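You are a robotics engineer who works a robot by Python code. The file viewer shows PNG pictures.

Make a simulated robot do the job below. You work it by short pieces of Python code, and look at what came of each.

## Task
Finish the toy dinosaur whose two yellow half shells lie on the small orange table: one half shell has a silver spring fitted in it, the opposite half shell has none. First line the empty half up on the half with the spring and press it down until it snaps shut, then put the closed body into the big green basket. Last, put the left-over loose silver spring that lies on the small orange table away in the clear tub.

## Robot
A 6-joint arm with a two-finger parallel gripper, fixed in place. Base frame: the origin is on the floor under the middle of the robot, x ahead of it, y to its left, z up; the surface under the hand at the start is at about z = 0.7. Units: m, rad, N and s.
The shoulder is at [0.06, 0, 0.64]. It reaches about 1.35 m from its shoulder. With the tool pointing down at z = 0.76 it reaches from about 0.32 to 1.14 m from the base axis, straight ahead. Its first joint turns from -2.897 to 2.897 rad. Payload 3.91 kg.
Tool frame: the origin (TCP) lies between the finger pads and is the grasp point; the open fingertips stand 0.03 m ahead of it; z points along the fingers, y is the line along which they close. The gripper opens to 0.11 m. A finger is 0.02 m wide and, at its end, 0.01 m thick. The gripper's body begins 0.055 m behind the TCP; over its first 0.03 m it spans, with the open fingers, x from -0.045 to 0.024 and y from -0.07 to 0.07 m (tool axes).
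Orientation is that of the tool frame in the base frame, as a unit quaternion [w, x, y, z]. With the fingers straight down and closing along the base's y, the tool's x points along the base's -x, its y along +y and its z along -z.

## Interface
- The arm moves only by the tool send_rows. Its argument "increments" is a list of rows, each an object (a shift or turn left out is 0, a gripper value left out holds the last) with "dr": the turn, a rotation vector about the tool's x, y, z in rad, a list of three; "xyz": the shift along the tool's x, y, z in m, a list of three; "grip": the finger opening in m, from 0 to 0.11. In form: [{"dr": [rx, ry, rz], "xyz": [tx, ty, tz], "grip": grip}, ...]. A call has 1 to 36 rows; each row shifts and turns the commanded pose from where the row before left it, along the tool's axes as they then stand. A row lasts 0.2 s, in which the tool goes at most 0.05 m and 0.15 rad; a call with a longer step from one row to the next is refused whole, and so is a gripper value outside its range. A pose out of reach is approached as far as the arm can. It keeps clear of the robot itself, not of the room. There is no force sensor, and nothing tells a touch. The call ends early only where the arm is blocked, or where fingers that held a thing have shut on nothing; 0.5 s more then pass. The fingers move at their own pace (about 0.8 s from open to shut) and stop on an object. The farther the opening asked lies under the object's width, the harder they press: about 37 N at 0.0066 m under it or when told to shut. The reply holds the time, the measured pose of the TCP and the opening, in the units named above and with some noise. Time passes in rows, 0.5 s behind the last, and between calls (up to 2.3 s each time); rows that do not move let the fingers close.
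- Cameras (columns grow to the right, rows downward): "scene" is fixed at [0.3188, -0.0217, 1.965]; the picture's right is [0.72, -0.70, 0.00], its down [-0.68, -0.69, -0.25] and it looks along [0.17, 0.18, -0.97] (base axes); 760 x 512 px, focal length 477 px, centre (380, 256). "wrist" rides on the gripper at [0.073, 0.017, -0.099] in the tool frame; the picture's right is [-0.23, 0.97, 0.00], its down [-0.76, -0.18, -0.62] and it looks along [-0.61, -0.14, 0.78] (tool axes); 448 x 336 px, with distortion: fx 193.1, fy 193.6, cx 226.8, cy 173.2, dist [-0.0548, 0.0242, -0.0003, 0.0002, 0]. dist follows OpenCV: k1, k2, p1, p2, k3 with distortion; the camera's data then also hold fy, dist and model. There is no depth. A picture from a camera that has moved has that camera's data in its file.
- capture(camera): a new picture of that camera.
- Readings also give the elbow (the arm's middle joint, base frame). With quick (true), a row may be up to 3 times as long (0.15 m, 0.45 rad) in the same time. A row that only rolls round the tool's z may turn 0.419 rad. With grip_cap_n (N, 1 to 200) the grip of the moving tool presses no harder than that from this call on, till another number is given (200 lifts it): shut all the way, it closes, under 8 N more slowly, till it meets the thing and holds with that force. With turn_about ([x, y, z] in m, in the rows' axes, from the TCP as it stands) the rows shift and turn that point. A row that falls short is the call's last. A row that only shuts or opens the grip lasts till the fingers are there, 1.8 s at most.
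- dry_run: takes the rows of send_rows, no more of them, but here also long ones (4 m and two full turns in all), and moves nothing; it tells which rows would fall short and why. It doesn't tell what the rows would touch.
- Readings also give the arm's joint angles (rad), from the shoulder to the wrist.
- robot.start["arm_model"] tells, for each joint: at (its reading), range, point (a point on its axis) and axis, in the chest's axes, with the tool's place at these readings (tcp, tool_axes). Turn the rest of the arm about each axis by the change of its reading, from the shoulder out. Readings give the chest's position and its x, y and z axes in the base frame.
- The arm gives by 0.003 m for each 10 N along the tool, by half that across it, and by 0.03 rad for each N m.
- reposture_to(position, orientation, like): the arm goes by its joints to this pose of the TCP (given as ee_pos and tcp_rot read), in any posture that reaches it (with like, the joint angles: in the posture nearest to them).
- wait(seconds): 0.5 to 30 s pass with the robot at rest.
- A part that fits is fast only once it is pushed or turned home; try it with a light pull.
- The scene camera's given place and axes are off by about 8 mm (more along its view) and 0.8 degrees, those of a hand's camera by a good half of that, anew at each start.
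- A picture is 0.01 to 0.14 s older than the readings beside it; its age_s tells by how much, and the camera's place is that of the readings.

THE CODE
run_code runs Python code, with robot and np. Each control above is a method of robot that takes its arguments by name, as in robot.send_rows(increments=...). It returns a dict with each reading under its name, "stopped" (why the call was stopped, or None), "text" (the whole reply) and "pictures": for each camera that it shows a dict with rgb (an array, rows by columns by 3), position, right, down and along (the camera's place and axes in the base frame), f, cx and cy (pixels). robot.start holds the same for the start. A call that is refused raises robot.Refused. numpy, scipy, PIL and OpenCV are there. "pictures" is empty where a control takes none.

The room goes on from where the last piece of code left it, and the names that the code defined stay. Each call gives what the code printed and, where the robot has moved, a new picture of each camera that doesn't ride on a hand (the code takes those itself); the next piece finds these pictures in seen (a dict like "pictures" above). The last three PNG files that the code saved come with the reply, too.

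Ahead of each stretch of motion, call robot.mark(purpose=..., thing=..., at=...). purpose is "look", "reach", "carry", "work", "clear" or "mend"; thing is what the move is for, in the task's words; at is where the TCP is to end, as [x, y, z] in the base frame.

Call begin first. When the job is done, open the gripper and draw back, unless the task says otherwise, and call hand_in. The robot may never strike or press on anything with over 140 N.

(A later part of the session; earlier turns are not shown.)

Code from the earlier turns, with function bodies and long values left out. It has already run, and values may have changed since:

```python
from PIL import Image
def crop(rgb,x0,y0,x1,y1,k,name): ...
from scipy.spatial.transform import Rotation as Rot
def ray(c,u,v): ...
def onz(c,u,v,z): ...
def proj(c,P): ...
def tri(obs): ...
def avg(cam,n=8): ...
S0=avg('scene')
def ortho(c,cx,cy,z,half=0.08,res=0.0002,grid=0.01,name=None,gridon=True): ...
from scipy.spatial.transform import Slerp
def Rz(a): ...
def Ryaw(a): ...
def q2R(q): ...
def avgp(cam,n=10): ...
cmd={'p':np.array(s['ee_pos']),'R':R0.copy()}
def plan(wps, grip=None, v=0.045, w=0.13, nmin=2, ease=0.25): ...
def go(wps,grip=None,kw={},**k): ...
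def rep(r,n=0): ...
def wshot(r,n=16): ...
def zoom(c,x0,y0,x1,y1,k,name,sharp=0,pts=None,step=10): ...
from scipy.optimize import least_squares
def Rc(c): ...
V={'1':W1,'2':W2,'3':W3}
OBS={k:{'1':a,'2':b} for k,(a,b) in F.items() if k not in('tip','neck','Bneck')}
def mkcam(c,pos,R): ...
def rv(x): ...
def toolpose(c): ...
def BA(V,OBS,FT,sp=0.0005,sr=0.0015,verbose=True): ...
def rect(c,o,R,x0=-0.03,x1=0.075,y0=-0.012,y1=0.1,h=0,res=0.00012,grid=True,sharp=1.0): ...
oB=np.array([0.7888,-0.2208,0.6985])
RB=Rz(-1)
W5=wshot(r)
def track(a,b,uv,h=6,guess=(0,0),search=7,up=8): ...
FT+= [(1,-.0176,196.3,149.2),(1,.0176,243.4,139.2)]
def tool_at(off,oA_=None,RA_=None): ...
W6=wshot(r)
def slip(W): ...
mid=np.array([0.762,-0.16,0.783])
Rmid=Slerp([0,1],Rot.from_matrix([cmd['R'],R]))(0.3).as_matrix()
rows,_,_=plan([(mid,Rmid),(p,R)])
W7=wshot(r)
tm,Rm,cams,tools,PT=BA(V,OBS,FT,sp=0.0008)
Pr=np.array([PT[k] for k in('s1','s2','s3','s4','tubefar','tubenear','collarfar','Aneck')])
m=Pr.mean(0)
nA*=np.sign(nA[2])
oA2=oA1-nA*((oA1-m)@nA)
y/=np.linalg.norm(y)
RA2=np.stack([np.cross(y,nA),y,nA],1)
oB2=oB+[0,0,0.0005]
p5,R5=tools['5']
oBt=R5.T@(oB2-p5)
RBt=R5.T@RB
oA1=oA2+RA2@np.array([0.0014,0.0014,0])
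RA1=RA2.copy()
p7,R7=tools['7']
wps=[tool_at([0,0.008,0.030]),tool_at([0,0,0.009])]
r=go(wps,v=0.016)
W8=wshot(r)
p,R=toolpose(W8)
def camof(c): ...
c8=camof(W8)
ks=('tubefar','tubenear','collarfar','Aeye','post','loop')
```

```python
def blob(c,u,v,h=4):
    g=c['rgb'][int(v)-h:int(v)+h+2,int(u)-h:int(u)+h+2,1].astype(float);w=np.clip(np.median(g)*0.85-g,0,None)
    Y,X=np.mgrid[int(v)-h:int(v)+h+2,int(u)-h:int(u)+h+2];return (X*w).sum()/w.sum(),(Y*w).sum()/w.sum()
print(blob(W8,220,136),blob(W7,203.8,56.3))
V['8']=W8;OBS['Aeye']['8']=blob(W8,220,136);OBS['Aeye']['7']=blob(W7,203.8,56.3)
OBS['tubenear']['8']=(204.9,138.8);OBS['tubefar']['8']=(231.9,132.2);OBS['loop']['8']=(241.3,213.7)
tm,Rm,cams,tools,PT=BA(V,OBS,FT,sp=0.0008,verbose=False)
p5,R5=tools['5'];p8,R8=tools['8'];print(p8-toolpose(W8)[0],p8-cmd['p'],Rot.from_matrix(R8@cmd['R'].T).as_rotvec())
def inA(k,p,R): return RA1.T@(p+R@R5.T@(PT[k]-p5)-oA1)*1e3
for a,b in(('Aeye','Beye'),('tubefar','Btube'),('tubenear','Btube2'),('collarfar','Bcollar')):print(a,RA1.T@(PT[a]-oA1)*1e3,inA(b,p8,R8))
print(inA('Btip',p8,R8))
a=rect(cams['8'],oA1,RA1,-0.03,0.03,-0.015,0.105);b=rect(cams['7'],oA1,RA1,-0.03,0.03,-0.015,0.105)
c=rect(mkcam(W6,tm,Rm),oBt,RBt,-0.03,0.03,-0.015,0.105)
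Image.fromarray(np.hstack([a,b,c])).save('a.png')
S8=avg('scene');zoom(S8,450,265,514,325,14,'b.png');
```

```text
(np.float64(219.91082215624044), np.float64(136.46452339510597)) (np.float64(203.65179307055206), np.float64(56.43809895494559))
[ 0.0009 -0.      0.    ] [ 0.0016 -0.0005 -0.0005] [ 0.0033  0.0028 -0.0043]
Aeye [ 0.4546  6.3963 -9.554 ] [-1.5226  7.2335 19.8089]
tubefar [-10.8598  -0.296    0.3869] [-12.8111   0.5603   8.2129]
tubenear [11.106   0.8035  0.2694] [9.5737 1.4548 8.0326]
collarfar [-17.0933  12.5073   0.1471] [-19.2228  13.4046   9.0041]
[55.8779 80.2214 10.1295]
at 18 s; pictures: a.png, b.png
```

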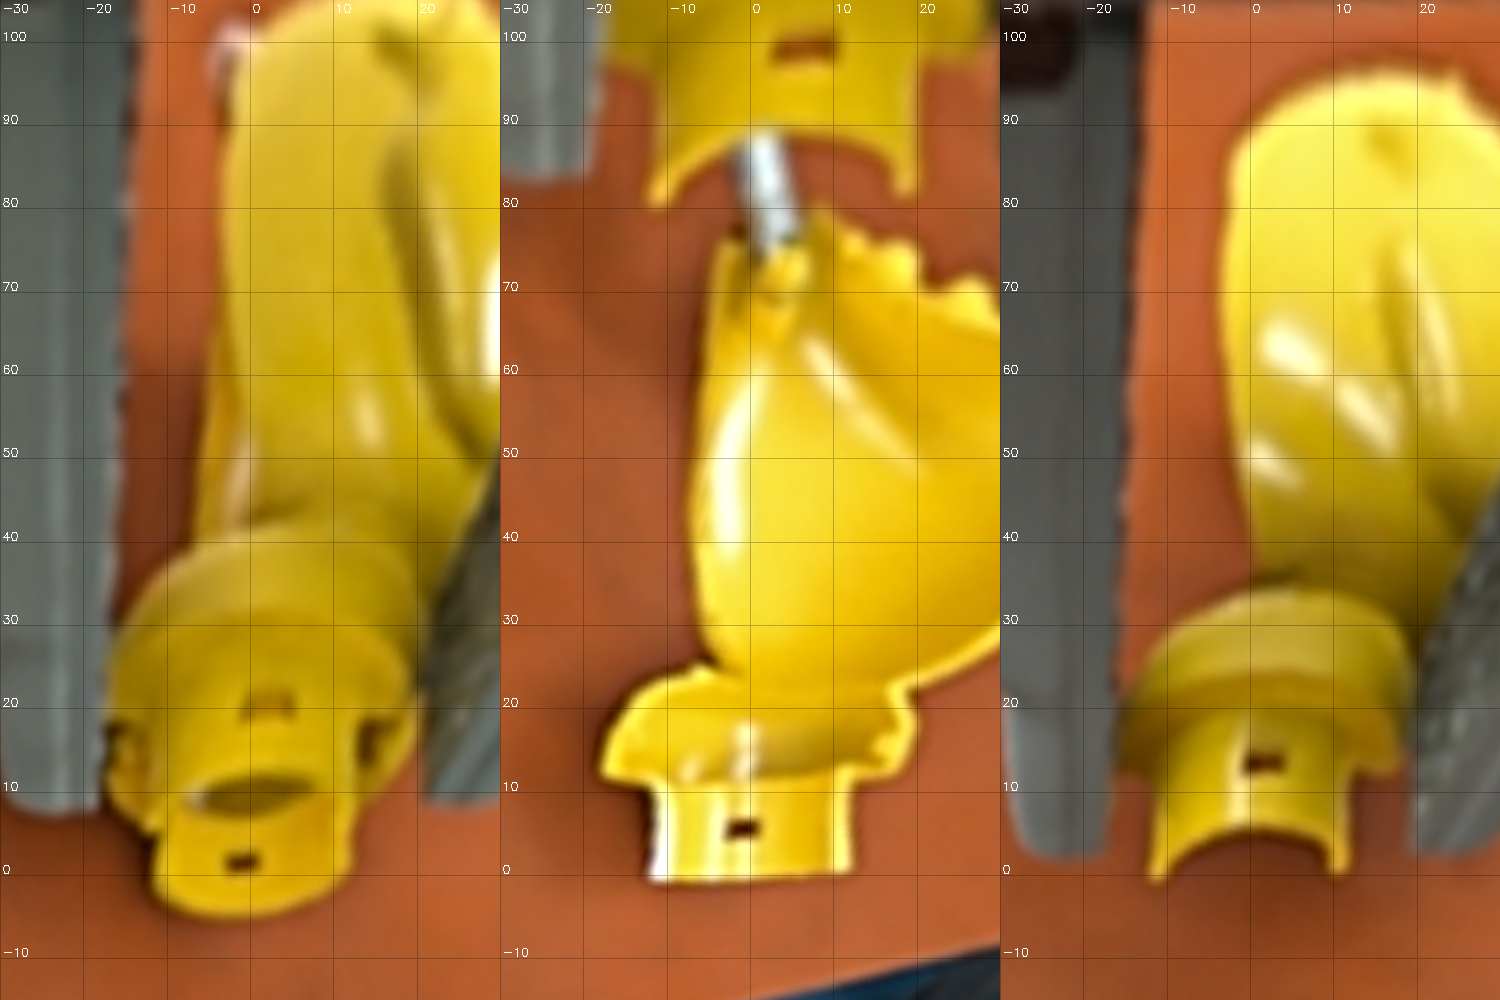

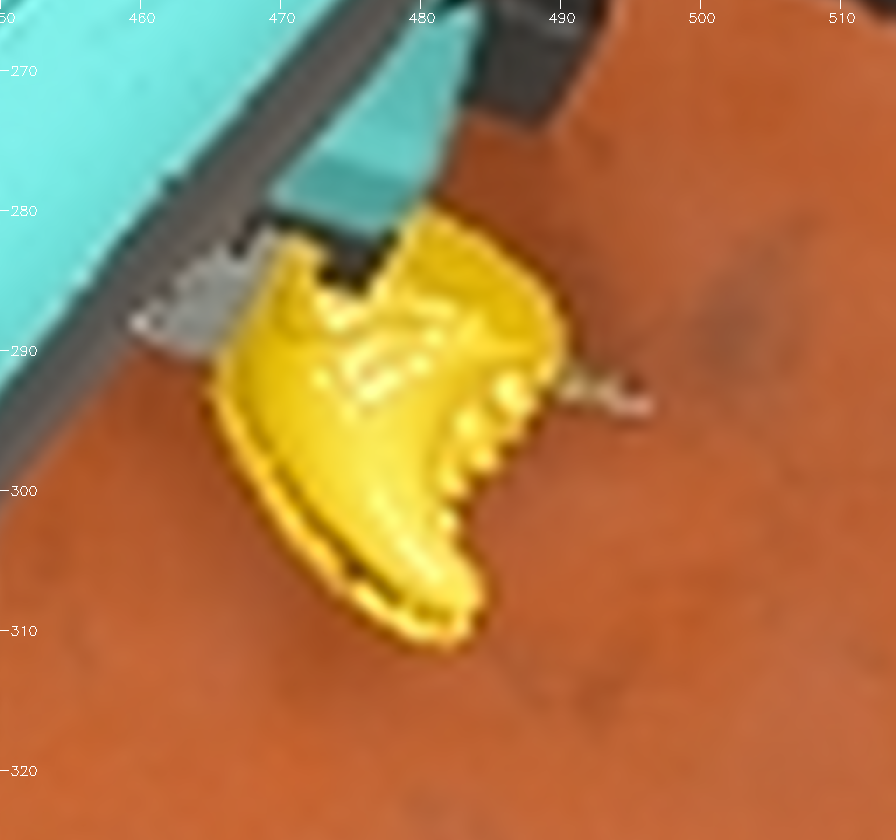

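```python
pc=cmd['p'].copy();Rc_=cmd['R'].copy()
wps=[(pc+RA1@[0.0015,-0.0006,-0.003],Rc_),(pc+RA1@[0.0016,-0.0007,-0.006],Rc_)]
robot.mark(purpose='carry',thing='empty half shell',at=wps[-1][0].tolist())
r=go(wps,v=0.004)
W9=wshot(r);p,R=toolpose(W9);print('B in A frame',RA1.T@(p+R@oBt-oA1)*1e3,np.degrees(Rot.from_matrix(RA1.T@R@RBt).as_rotvec()));slip(W9)
c9=camof(W9);print(proj(c9,PT['Aeye']),blob(W9,222,140))
ct=mkcam(W6,tm,Rm);eyeA_loc=RA1.T@(PT['Aeye']-oA1);eb=RBt.T@(R5.T@(PT['Beye']-p5)-oBt);print(eyeA_loc,eb)
for h in(0,1,2,3,4):print(h,proj(ct,oBt+RBt@np.array([eb[0],eb[1],eyeA_loc[2]-h/1e3])))
zoom(W9,160,110,275,230,9,'a.png',1.5,pts=[(proj(c9,[PT[k] for k in ks]),(0,0,255))]);S9=avg('scene');zoom(S9,450,265,514,325,14,'b.png');
```

```text
3 rows; stopped None t 18.7 pos [0.6528, 0.0129, 0.7512] err mm [ 1.066   1.2908 -1.2883] rot err [ 0.0024  0.0035 -0.003 ] open 0.0351 q [-0.065, 0.192, 0.0, 1.96, -0.136, 1.251, 1.244]
B in A frame [ 1.9929 -1.3752  2.7321] [-0.3662 -0.0704 -0.0684]
Beye [ 0.125 -0.25 ] 0.872
Btube [-0.875 -4.   ] 0.658
Btube2 [ 0.5 -4. ] 0.665
Bc3 [-0.125 -4.   ] 0.733
Bdent [0.5 0. ] 0.774
[[224.4201 141.8517]] (np.float64(222.1473423658155), np.float64(140.53426263679))
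[ 0.0005  0.0064 -0.0096] [-0.0002  0.0062  0.011 ]
0 [[222.2973 142.0455]]
1 [[222.3197 141.4293]]
2 [[222.3419 140.8193]]
3 [[222.3638 140.2155]]
4 [[222.3855 139.6177]]
at 19 s; pictures: scene, a.png, b.png
```

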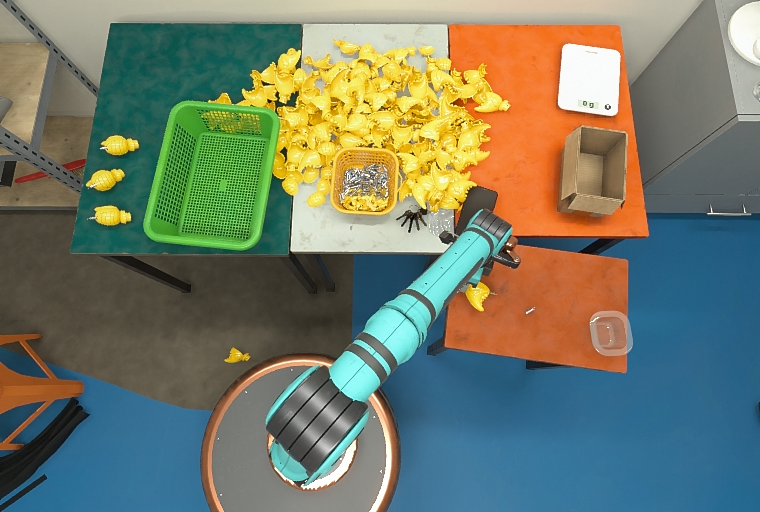

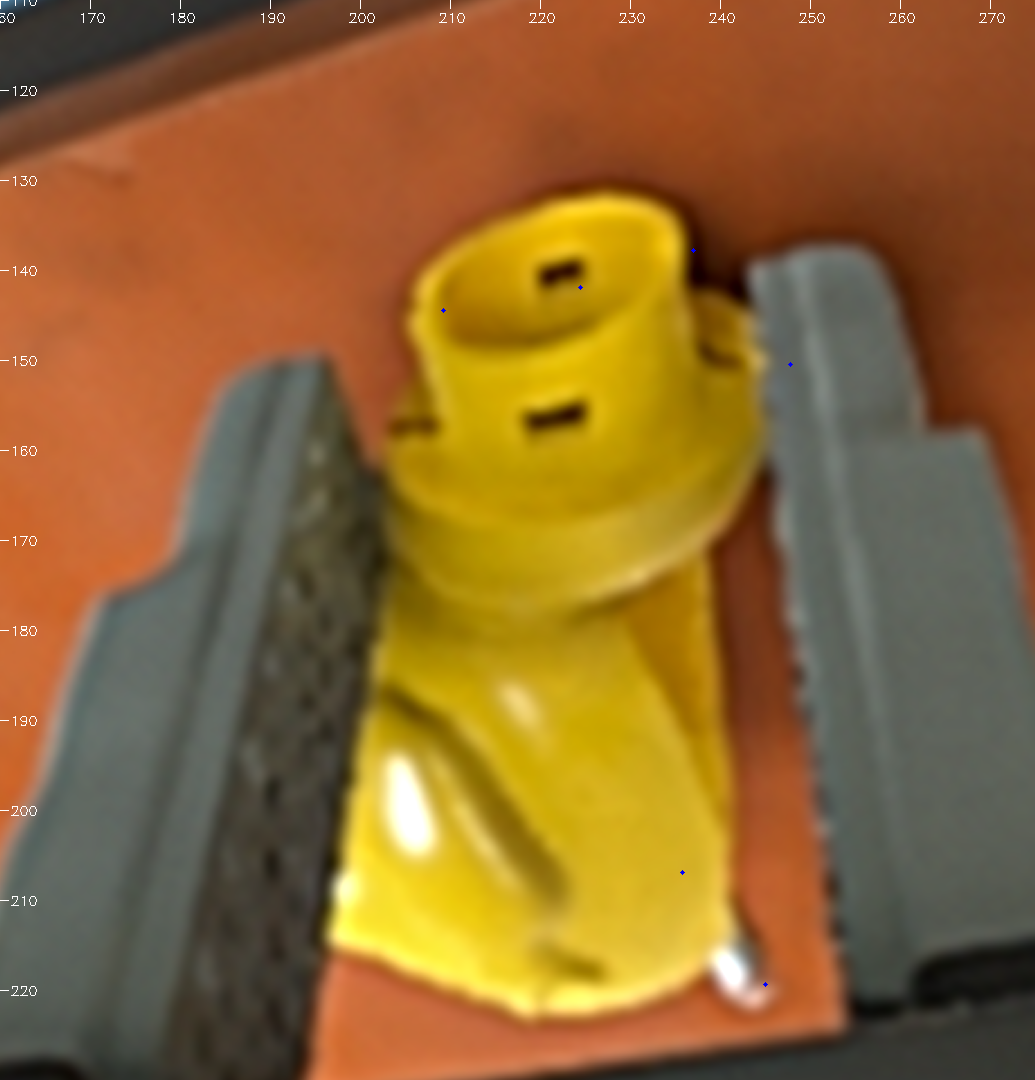

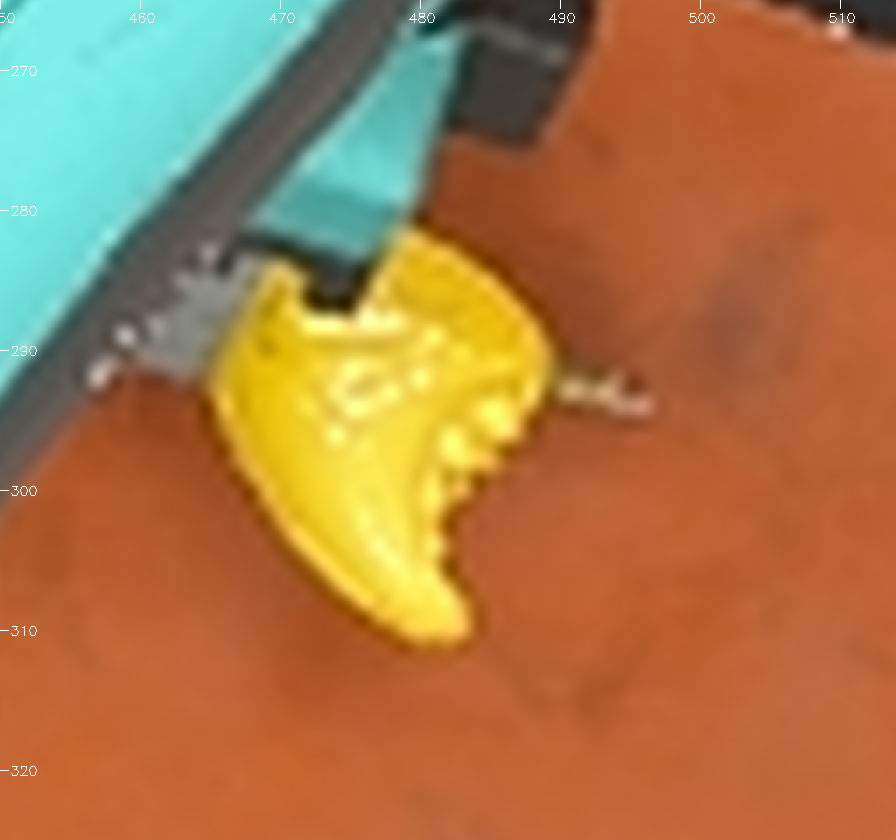

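```python
pc=cmd['p'].copy()
wps=[(pc+RA1@[0,0,-0.008],Rc_)]
robot.mark(purpose='work',thing='empty half shell, pressed onto the half with the spring',at=wps[-1][0].tolist())
r=go(wps,v=0.002)
def look(r,pre=''):
    W=wshot(r);p,R=toolpose(W);print('hand in A frame',RA1.T@(p+R@oBt-oA1)*1e3,np.degrees(Rot.from_matrix(RA1.T@R@RBt).as_rotvec()))
    print('A eye',blob(W,222,142),'B eye',blob(W,221.5,156.5))
    S=avg('scene');zoom(W,160,110,275,230,9,'a.png',1.5);zoom(S,450,265,514,325,14,'b.png');return W,S
print(blob(W9,221.5,156.5))
W10,S10=look(r)
```

```text
6 rows; stopped None t 20.0 pos [0.6523, 0.0116, 0.7453] err mm [2.512  1.1794 0.4798] rot err [-0.0056 -0.0015 -0.0061] open 0.0351 q [-0.066, 0.195, 0.0, 1.969, -0.143, 1.237, 1.255]
(np.float64(221.79351608249175), np.float64(156.51922260884325))
hand in A frame [ 1.7022 -2.5663 -3.2383] [ 0.1135 -0.2089 -0.3875]
A eye (np.float64(221.33140331216532), np.float64(141.59027518366327)) B eye (np.float64(220.83384991843394), np.float64(153.83075040783035))
at 20 s; pictures: scene, a.png, b.png
```

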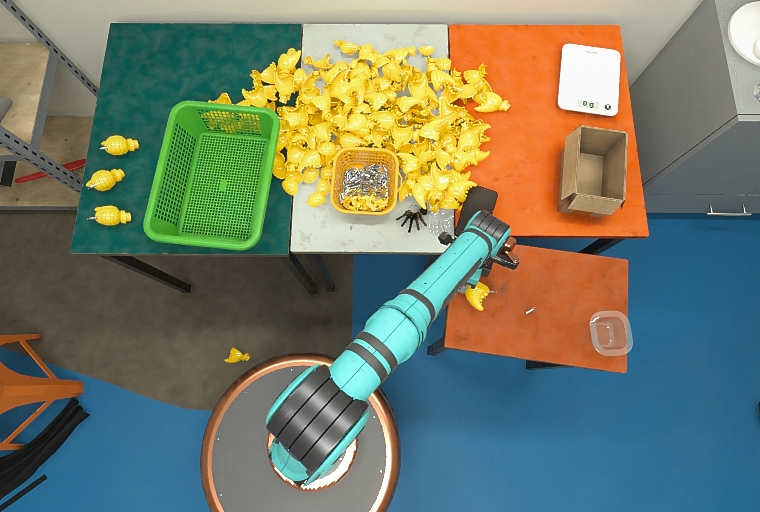

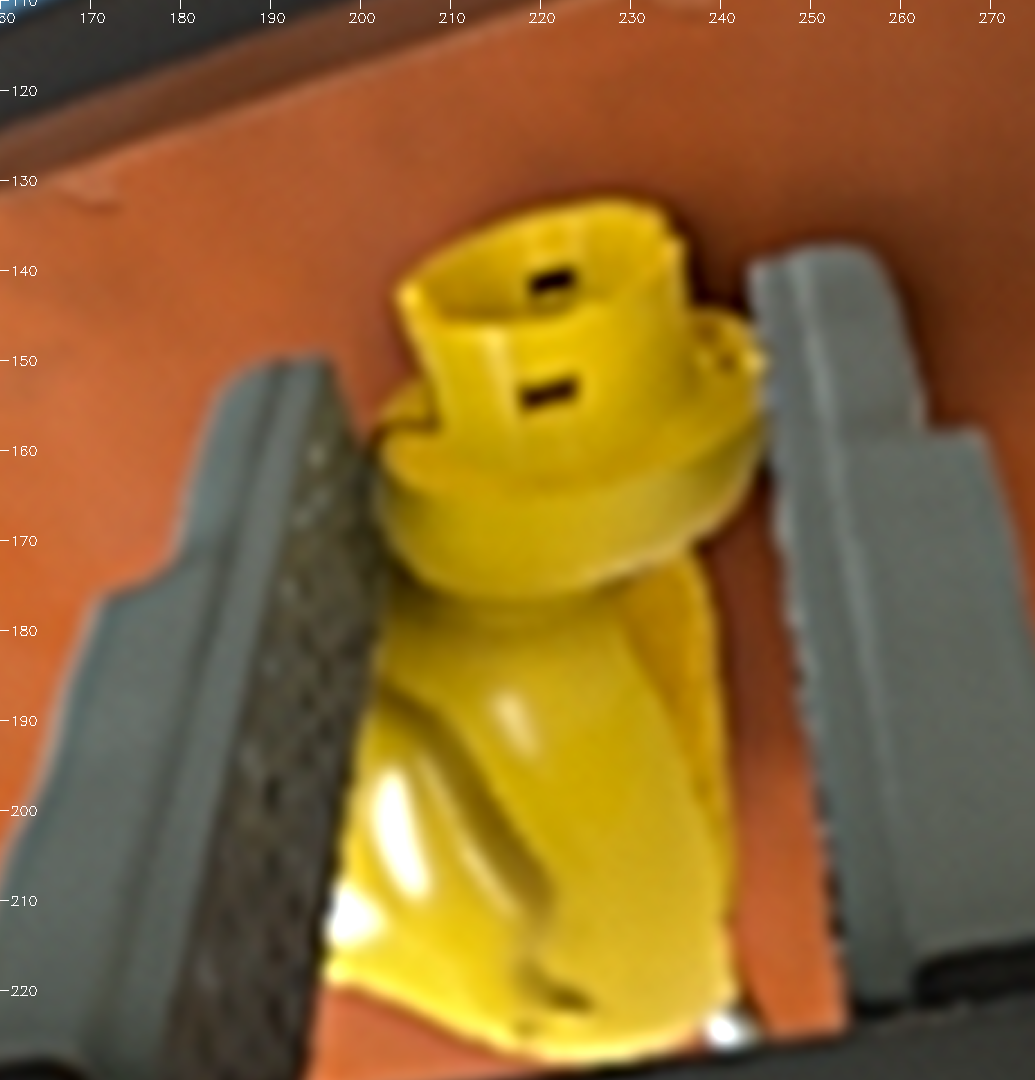

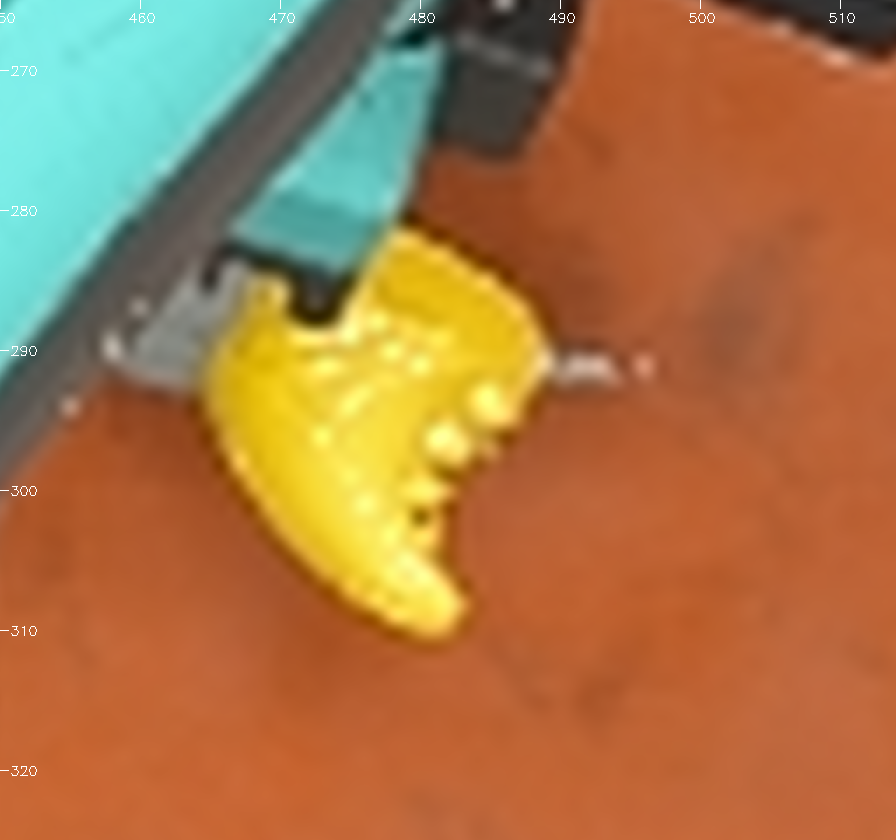

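```python
Image.fromarray(np.hstack([zoom(W,192,125,252,235,9,None,2.0) for W in (W9,W10)])).save('a.png')
Image.fromarray(np.hstack([zoom(S,458,272,502,318,11,None) for S in (S0,S9,S10)])).save('b.png')
LB={k:RBt.T@(R5.T@(PT[k]-p5)-oBt) for k in PT if k[0]=='B'}
LA={k:RA1.T@(PT[k]-oA1) for k in PT if k[0] not in 'BL'}
def fitB(obs):
    piv=np.array([0,0.014,0.002])
    def T(x,P): return oBt+RBt@(piv+x[:3]+rv(x[3:])@(P-piv))
    def res(x): return np.concatenate([(proj(ct,T(x,LB[k]))[0]-proj(ct,T(np.zeros(6),LB[k]))[0]-d)/0.4 for k,d in obs.items()]+[x[:3]/0.002,x[3:]/0.2])
    so=least_squares(res,np.zeros(6),x_scale=[.001]*3+[.02]*3);print(so.x[:3]*1e3,np.degrees(so.x[3:]),so.fun[:-6]*.4);return so.x
print(track(W9,W10,(224.5,217.5),h=4,guess=(-2,3),search=3))
xb=fitB({'Beye':(-0.96,-2.69),'Btube2':(-1.5,-2.3),'Btube':(-0.5,-1.5),'Bdent':(-1.9,3.3),'Bcollar2':(-1,-0.2),'Bcollar':(0,0.5)})
print(track(W9,W10,(171,128),h=6),track(W9,W10,(106,150),h=6),track(W9,W10,(335,64),h=8),track(W9,W10,(402,155),h=8))
```

```text
((223.25, 221.0), 0.939)
[ 0.176  -2.0286  2.1449] [ 6.5429 -0.1374 -0.6687] [-0.123   0.1758  0.7502  0.7556  0.1146  0.0395 -0.2709  0.11   -0.1411
 -0.2386 -0.3312 -0.8592]
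((169.75, 131.25), 0.995) ((103.5, 153.125), 0.999) ((339.375, 66.5), 0.998) ((408.5, 160.625), 0.998)
at 20 s; pictures: a.png, b.png
```

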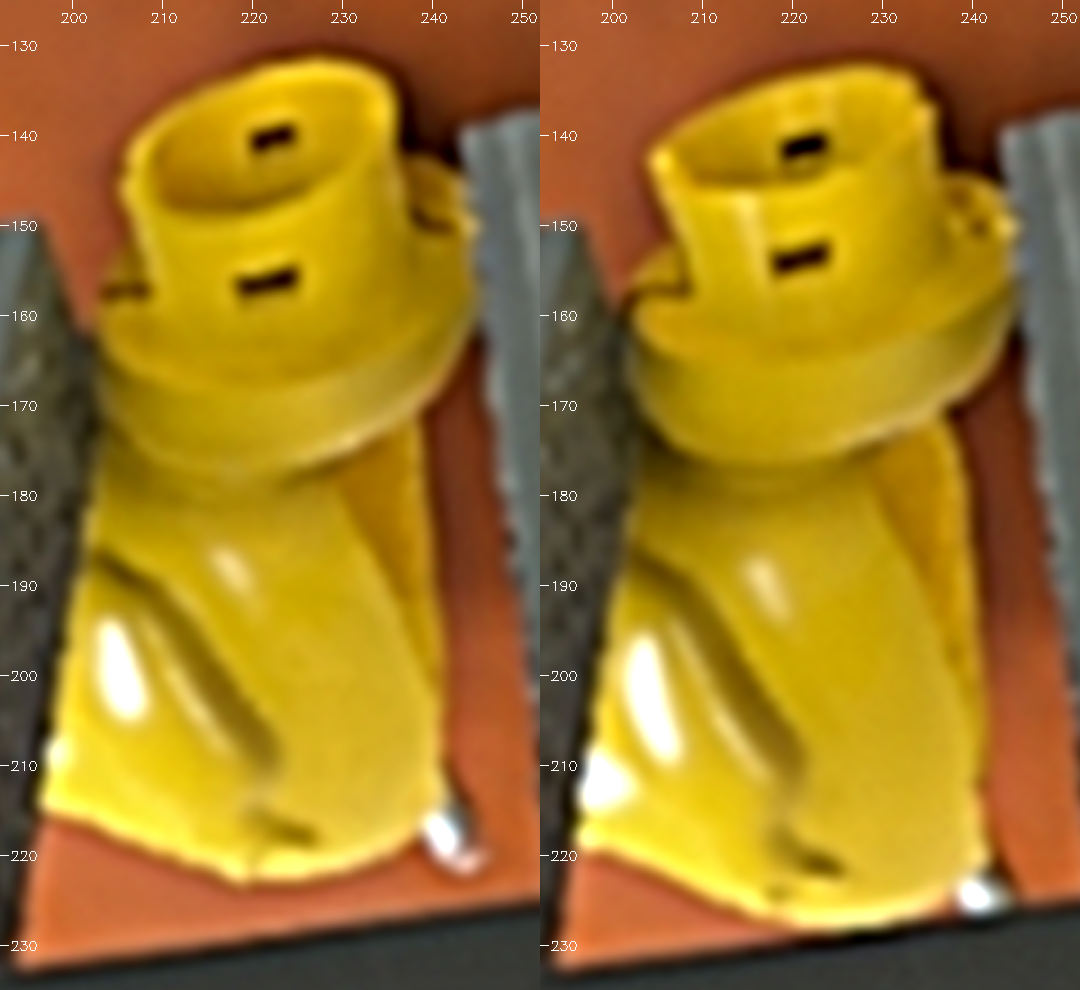

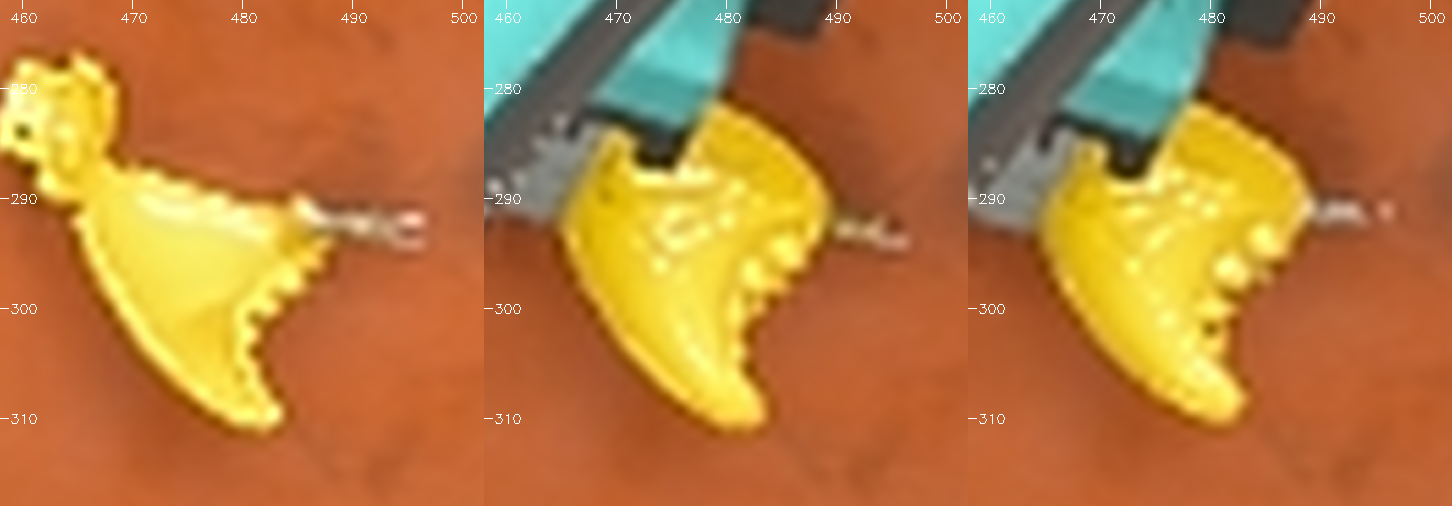

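```python
# static features seen in W8, used to carry the camera pose on
st={'chip':((171,124.5),0.6995),'corner':((106,147.5),0.6995),'white':((331,61),0.6995),'phone':((397,151),0.707),'c2':((421,33),0.6995)}
SP={k:onz(cams['8'],*uv,z) for k,(uv,z) in st.items()}
def relcam(W):
    p0,R0_=toolpose(W);c0=camof(W);obs={}
    for k,(uv,z) in st.items():
        g=proj(c0,SP[k])[0]-uv;o,q=track(W8,W,uv,h=6,guess=g,search=4)
        if q>0.9: obs[k]=o
    def cam(x):
        R=rv(x[3:])@R0_;p=p0+x[:3];return mkcam(W,p+R@tm,R@Rm),p,R
    def res(x): return np.concatenate([(proj(cam(x)[0],SP[k])[0]-o)/0.3 for k,o in obs.items()]+[x[:3]/0.0015,x[3:]/0.002])
    so=least_squares(res,np.zeros(6),x_scale=0.001);print('cam',so.x,so.fun[:-6]*.3);return cam(so.x)
c9,p9,R9=relcam(W9);c10,p10,R10=relcam(W10)
for p,R in((p9,R9),(p10,R10)):print('hand in A frame',RA1.T@(p+R@oBt-oA1)*1e3,np.degrees(Rot.from_matrix(RA1.T@R@RBt).as_rotvec()))
print(proj(c9,PT['Aeye']),proj(c10,PT['Aeye']))
# local scene correction
sco=np.mean([np.array((460.1,283.8))-proj(S0,PT['Aeye'])[0],np.array((564,304.8))-proj(S0,PT['Beye'])[0]],0);print(np.array((460.1,283.8))-proj(S0,PT['Aeye'])[0],np.array((564,304.8))-proj(S0,PT['Beye'])[0],np.array((495.2,292.9))-proj(S0,PT['loop'])[0])
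sco=np.array((460.1,283.8))-proj(S0,PT['Aeye'])[0]
def scam(S):
    d=dict(S);d['cx']=S['cx']+sco[0];d['cy']=S['cy']+sco[1];return d
Image.fromarray(np.hstack([rect(scam(S),oA1,RA1,-0.02,0.07,0.015,0.105,res=0.00018,sharp=0) for S in (S0,S9,S10)])).save('a.png')
Image.fromarray(np.hstack([rect(c,oA1,RA1,-0.025,0.025,-0.015,0.105) for c in (cams['8'],c9,c10)])).save('b.png')
```

```text
cam [ 0.002  -0.0006 -0.     -0.0008  0.0001 -0.0014] [ 0.0752  0.0471 -0.1632 -0.0755  0.1831 -0.1671  0.1329  0.0644 -0.1665
  0.1035]
cam [ 0.0021 -0.0012  0.0001  0.0018 -0.0002  0.0004] [ 0.0644  0.2049  0.193  -0.0128 -0.1356  0.3088 -0.5742 -0.1364  0.3827
 -0.194 ]
hand in A frame [0.5452 0.0485 3.084 ] [-0.3523 -0.0997 -0.1549]
hand in A frame [ 0.323  -0.6314 -2.793 ] [ 0.0354 -0.1515 -0.3449]
[[222.3332 140.4602]] [[222.1258 144.7644]]
[1.9994 1.5433] [6.0762 1.5814] [3.5118 1.5764]
at 20 s; pictures: a.png, b.png
```

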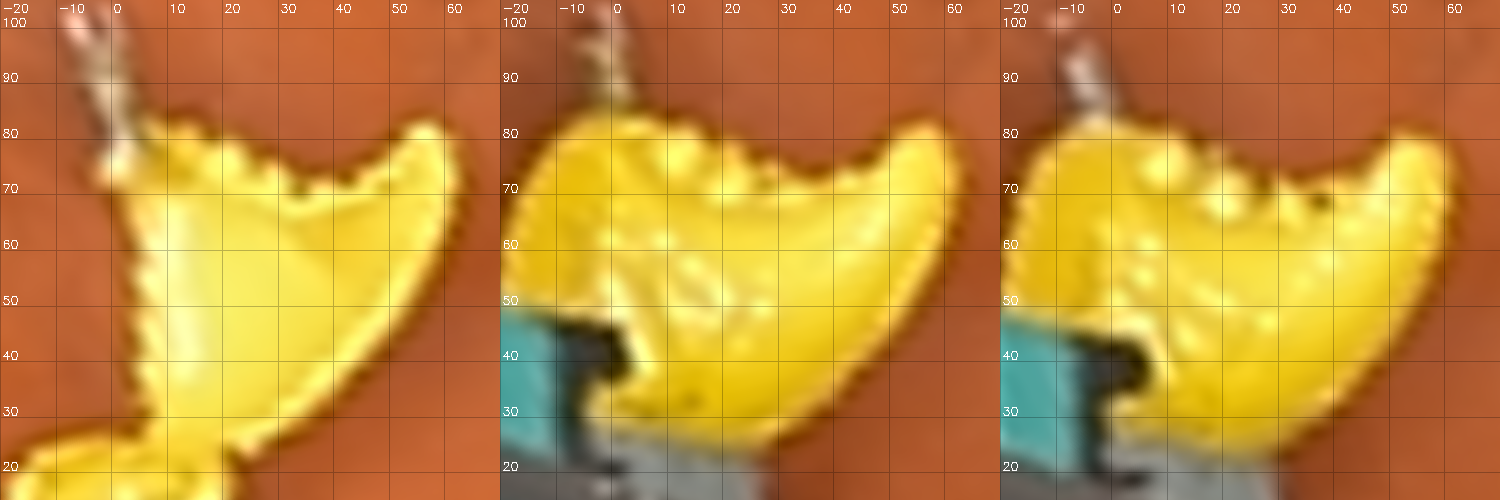

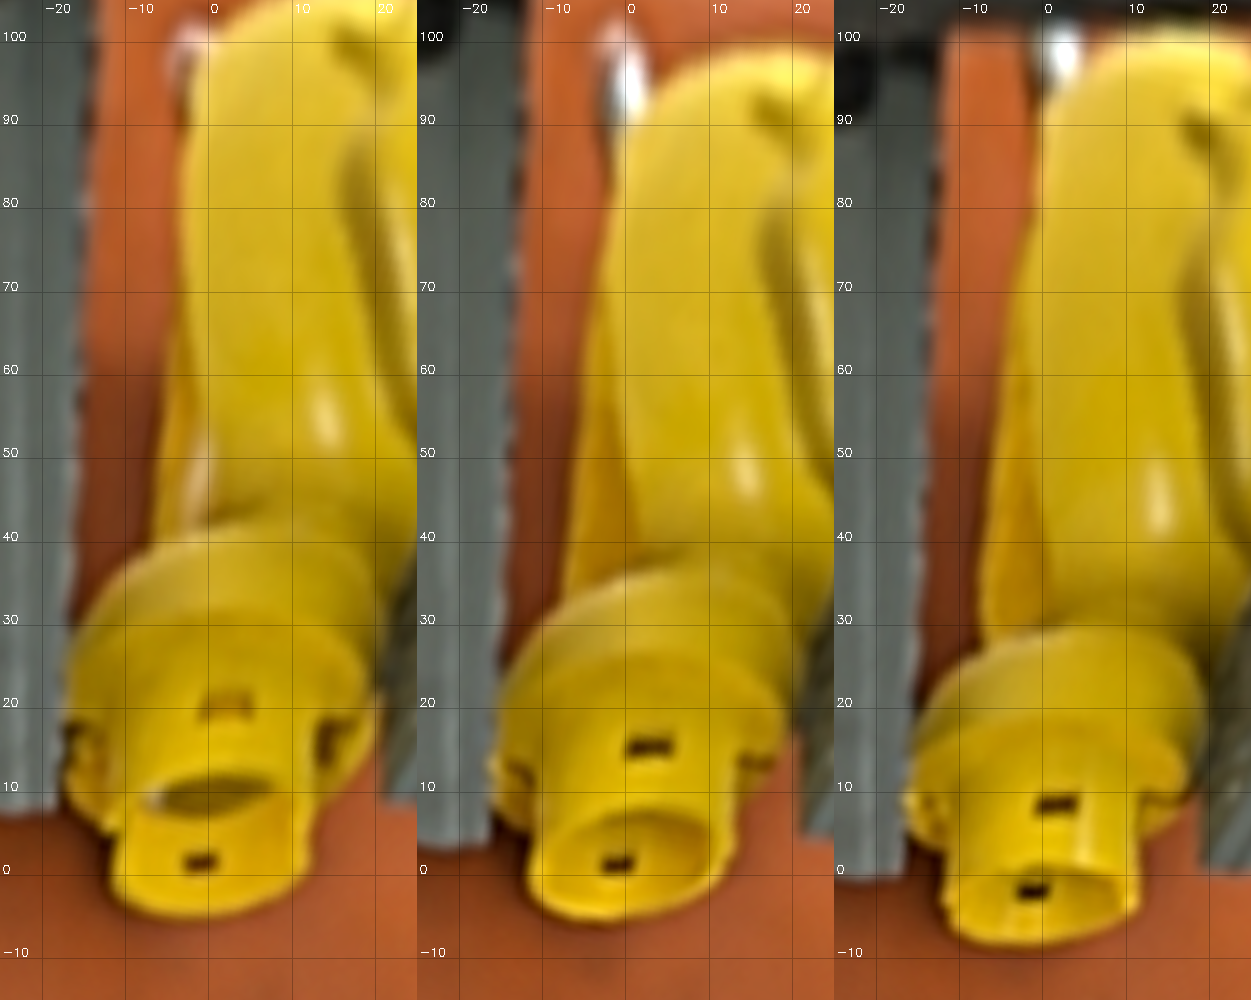

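```python
pc=cmd['p'].copy();dn=-(RA1[:,2]+np.array([0,0,1.]));dn/=np.linalg.norm(dn)
wps=[(pc+dn*0.005,Rc_)]
robot.mark(purpose='work',thing='empty half shell, pressed onto the half with the spring',at=wps[-1][0].tolist())
r=go(wps,v=0.002)
W11,S11=look(r)
c11,p11,R11=relcam(W11)
print('hand in A frame',RA1.T@(p11+R11@oBt-oA1)*1e3,np.degrees(Rot.from_matrix(RA1.T@R11@RBt).as_rotvec()))
Image.fromarray(np.hstack([rect(scam(S),oA1,RA1,-0.02,0.07,0.015,0.105,res=0.00018,sharp=0) for S in (S9,S10,S11)])).save('b.png')
Image.fromarray(np.hstack([zoom(W,192,125,252,235,9,None,2.0) for W in (W10,W11)])).save('a.png')
```

```text
4 rows; stopped None t 20.9 pos [0.6511, 0.0119, 0.7447] err mm [1.9266 1.8548 4.8277] rot err [-0.0052 -0.0013 -0.0033] open 0.0351 q [-0.066, 0.194, 0.0, 1.974, -0.147, 1.23, 1.257]
hand in A frame [ 2.0804 -0.7202 -5.2365] [ 0.1921  0.0693 -0.4386]
A eye (np.float64(221.19683675180232), np.float64(141.87347007209522)) B eye (np.float64(220.7967359050445), np.float64(153.41913946587536))
cam [ 0.0016  0.0004  0.0005 -0.0003  0.0007  0.001 ] [-0.015   0.1313  0.0247  0.093   0.0915 -0.0745 -0.0686 -0.046 ]
hand in A frame [ 0.6799 -0.3329 -4.3076] [ 0.2062  0.0254 -0.3815]
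at 21 s; pictures: scene, b.png, a.png
```

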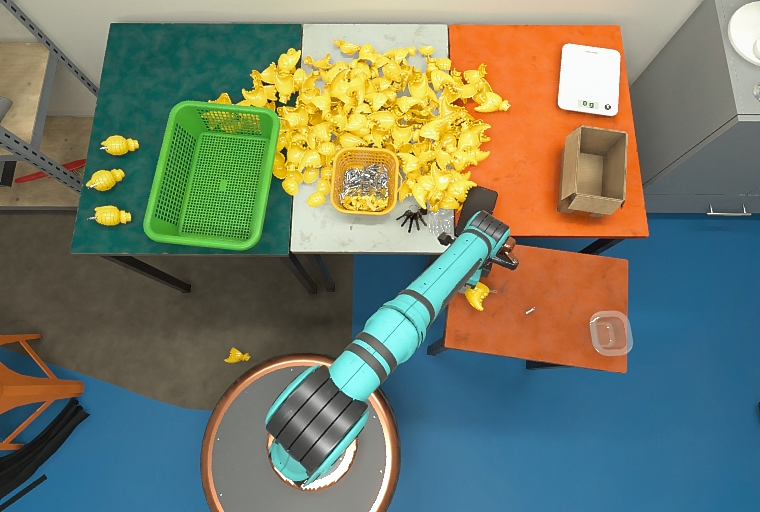

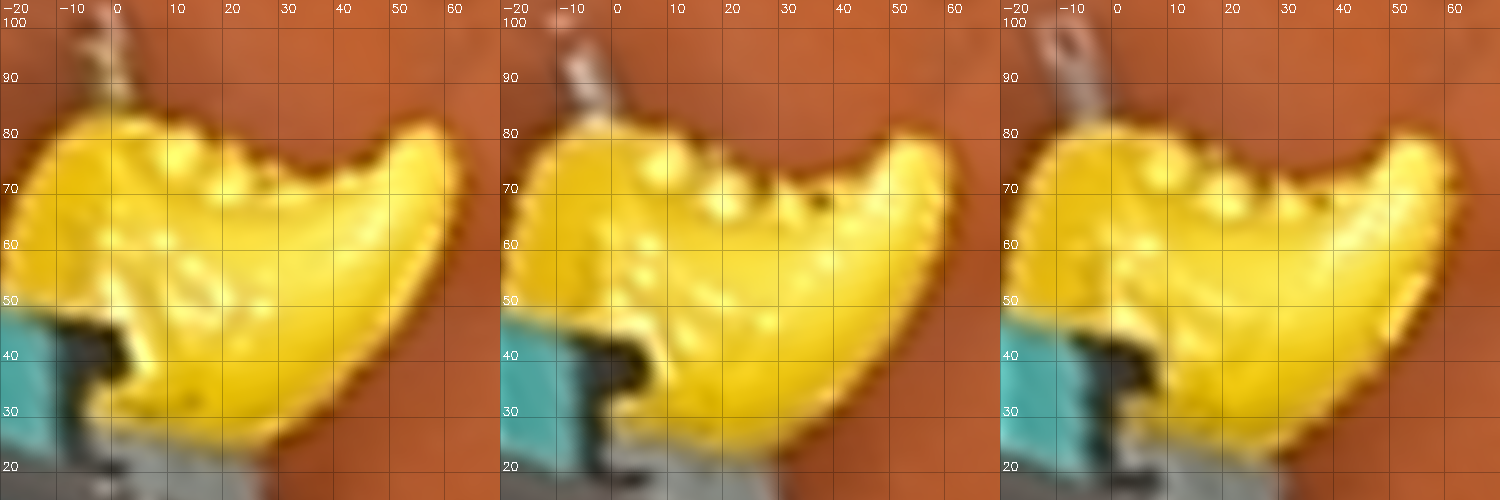

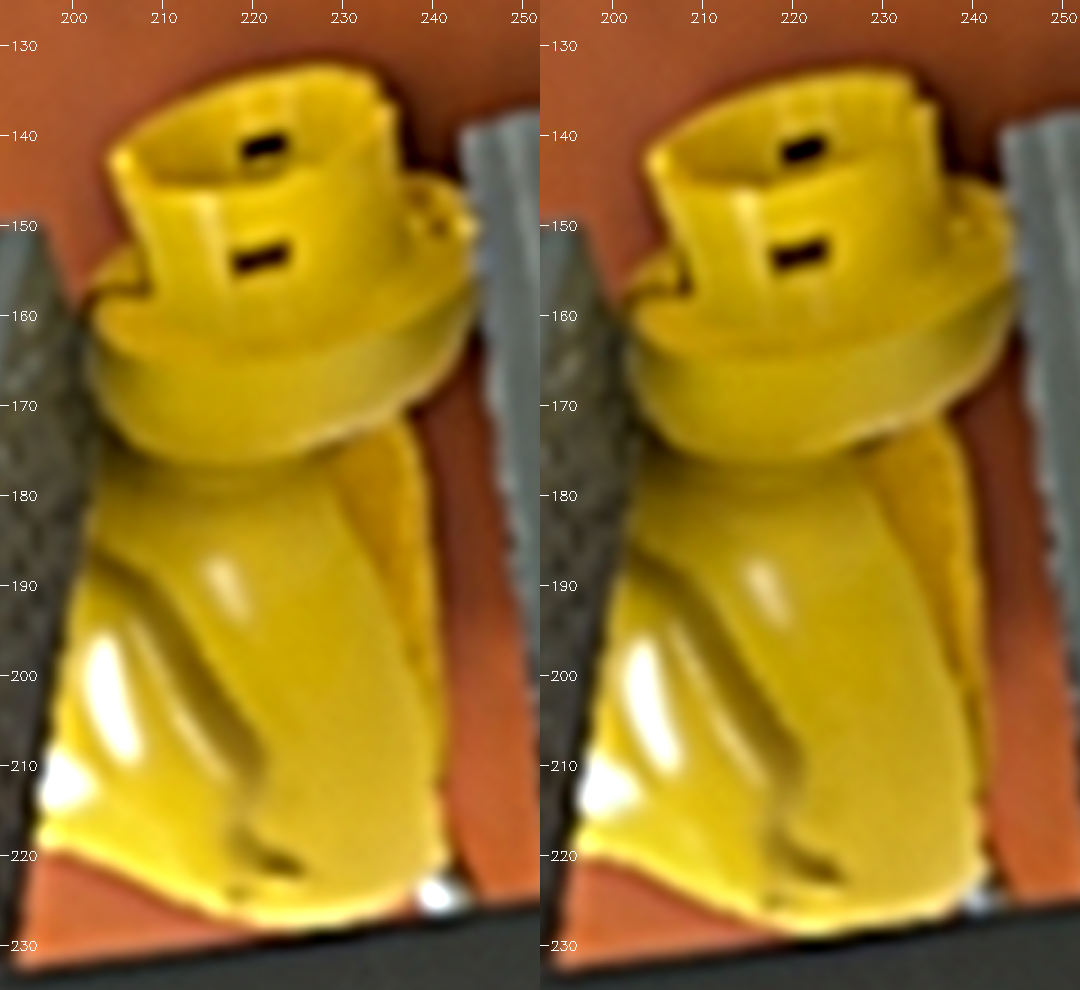

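```python
p_up=W9['cp']+RA1@[0,0,0.002]
robot.mark(purpose='work',thing='closed body, light pull to try the snap',at=p_up.tolist())
r=go([(p_up,Rc_)],v=0.004)
def look2(r,Wp,Sp):
    W,S=look(r);c,p,R=relcam(W)
    print('hand in A frame',RA1.T@(p+R@oBt-oA1)*1e3,np.degrees(Rot.from_matrix(RA1.T@R@RBt).as_rotvec()),'A eye if at rest',proj(c,PT['Aeye']))
    Image.fromarray(np.hstack([rect(scam(S_),oA1,RA1,-0.02,0.07,0.015,0.105,res=0.00018,sharp=0) for S_ in (S9,Sp,S)])).save('b.png')
    Image.fromarray(np.hstack([zoom(W_,192,120,252,235,9,None,2.0) for W_ in (Wp,W)])).save('a.png');return W,S,c,p,R
W12,S12,c12,p12,R12=look2(r,W11,S11)
```

```text
5 rows; stopped None t 22.9 pos [0.652, 0.012, 0.7538] err mm [-0.2206  0.0936 -0.6053] rot err [-0.0008 -0.0018 -0.0039] open 0.0351 q [-0.068, 0.188, 0.0, 1.96, -0.141, 1.25, 1.251]
hand in A frame [ 2.7462 -0.7082  3.5844] [ 0.0658  0.0097 -0.2119]
A eye (np.float64(221.05421835209071), np.float64(140.62314137846053)) B eye (np.float64(220.79288861875094), np.float64(153.4689256951831))
cam [ 0.0018  0.0004  0.0005 -0.0024 -0.0002 -0.    ] [-0.1568 -0.0844 -0.1335 -0.0798  0.703  -0.0337  0.6087  0.3939 -0.7929
 -0.2075]
hand in A frame [ 1.1857 -0.267   4.4896] [ 0.1872 -0.0399 -0.249 ] A eye if at rest [[223.1733 139.637 ]]
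at 23 s; pictures: scene, b.png, a.png
```

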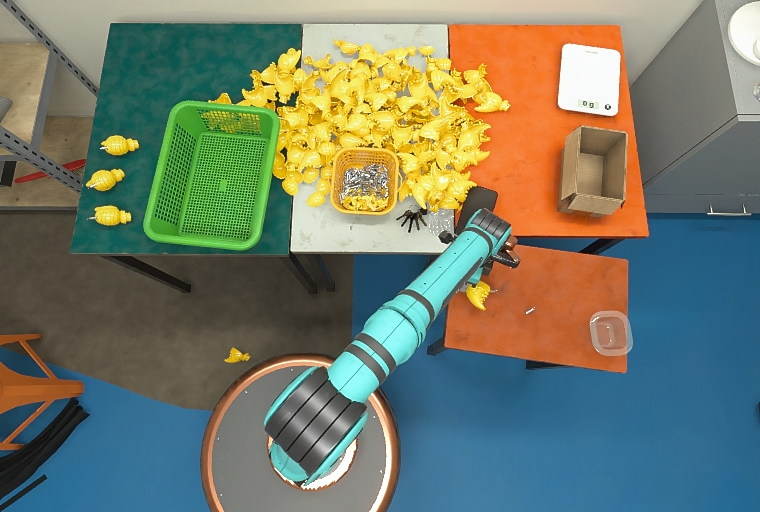

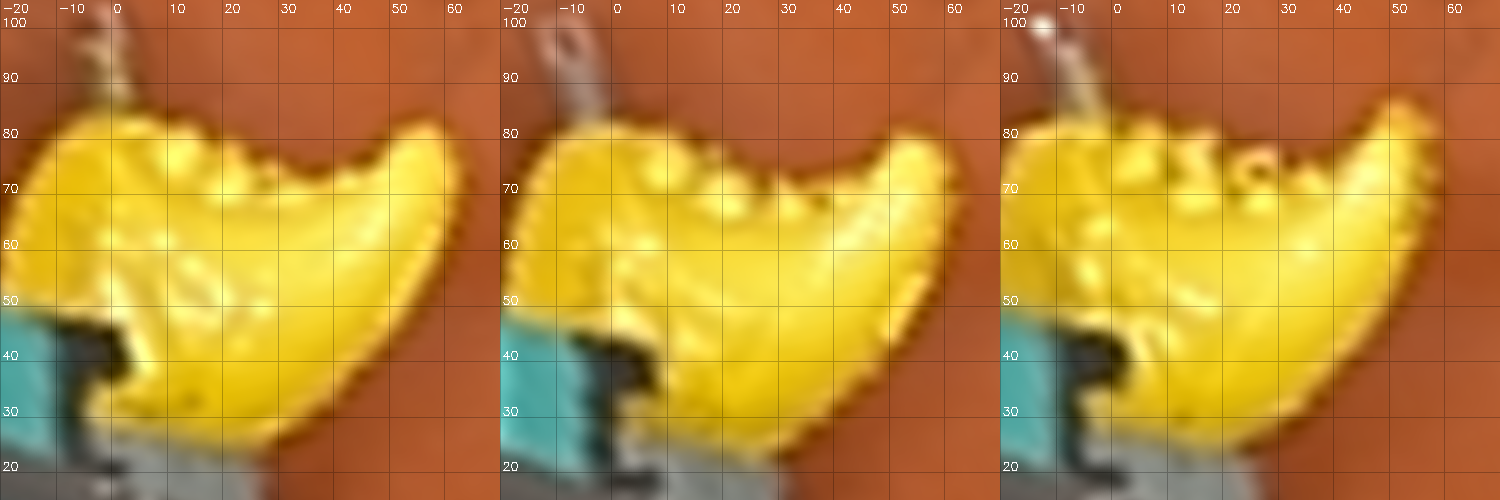

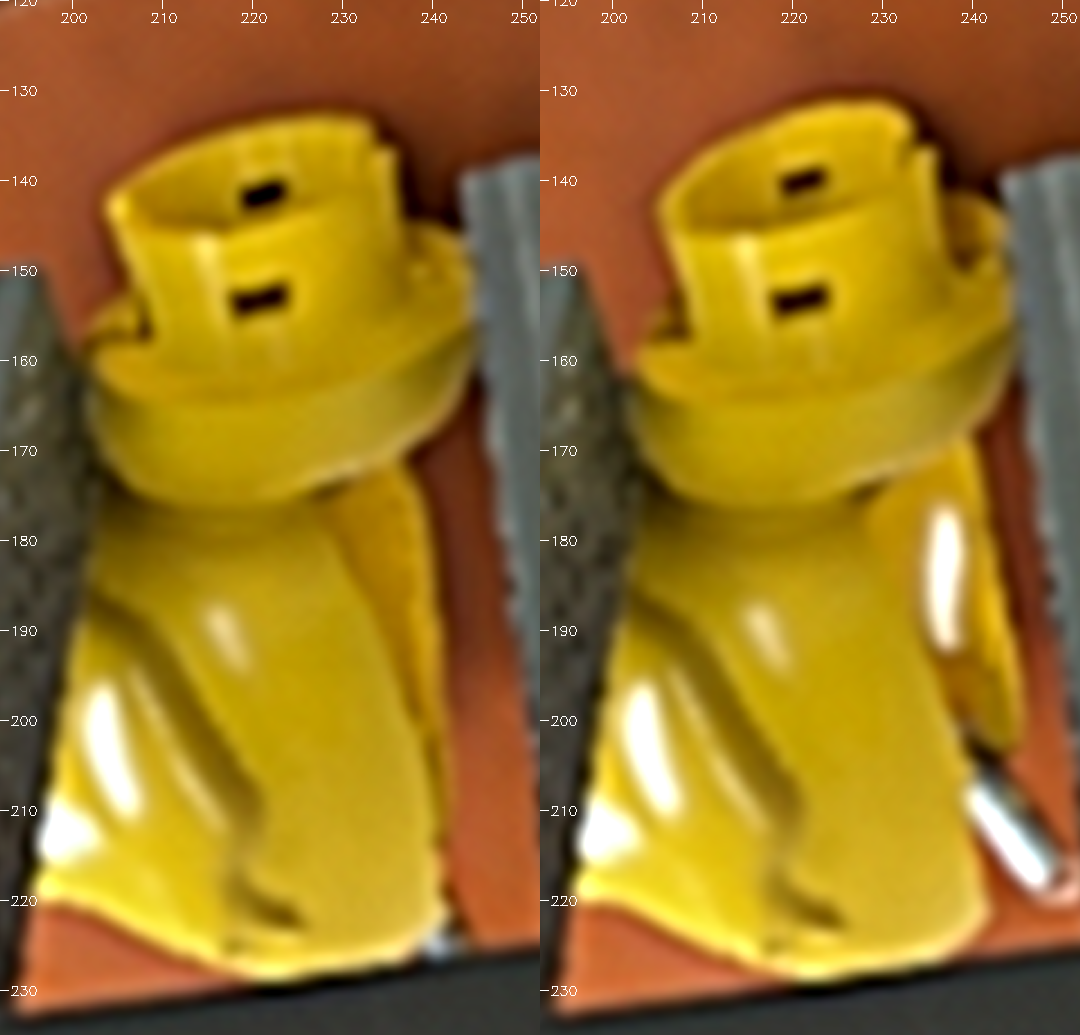

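```python
def enh(c):
    d=dict(c);g=c['rgb'].astype(float);G=(g[...,1]-90)*2.2;d['rgb']=np.stack([(g[...,0]-100)*2,G,G*0.6+g[...,2]],-1).clip(0,255).astype(np.uint8);return d
Image.fromarray(np.hstack([zoom(enh(W),197,127,250,182,10,None,1.5,step=5) for W in (W7,W9,W12)])).save('a.png')
Image.fromarray(np.hstack([zoom(enh(W),195,180,255,235,9,None,1.5,step=5) for W in (W7,W9,W12)])).save('b.png')
Image.fromarray(np.hstack([rect(c,oA1,RA1,-0.025,0.025,-0.015,0.105) for c in (cams['7'],c9,c12)])).save('c.png')
```

```text
at 23 s; pictures: a.png, b.png, c.png
```

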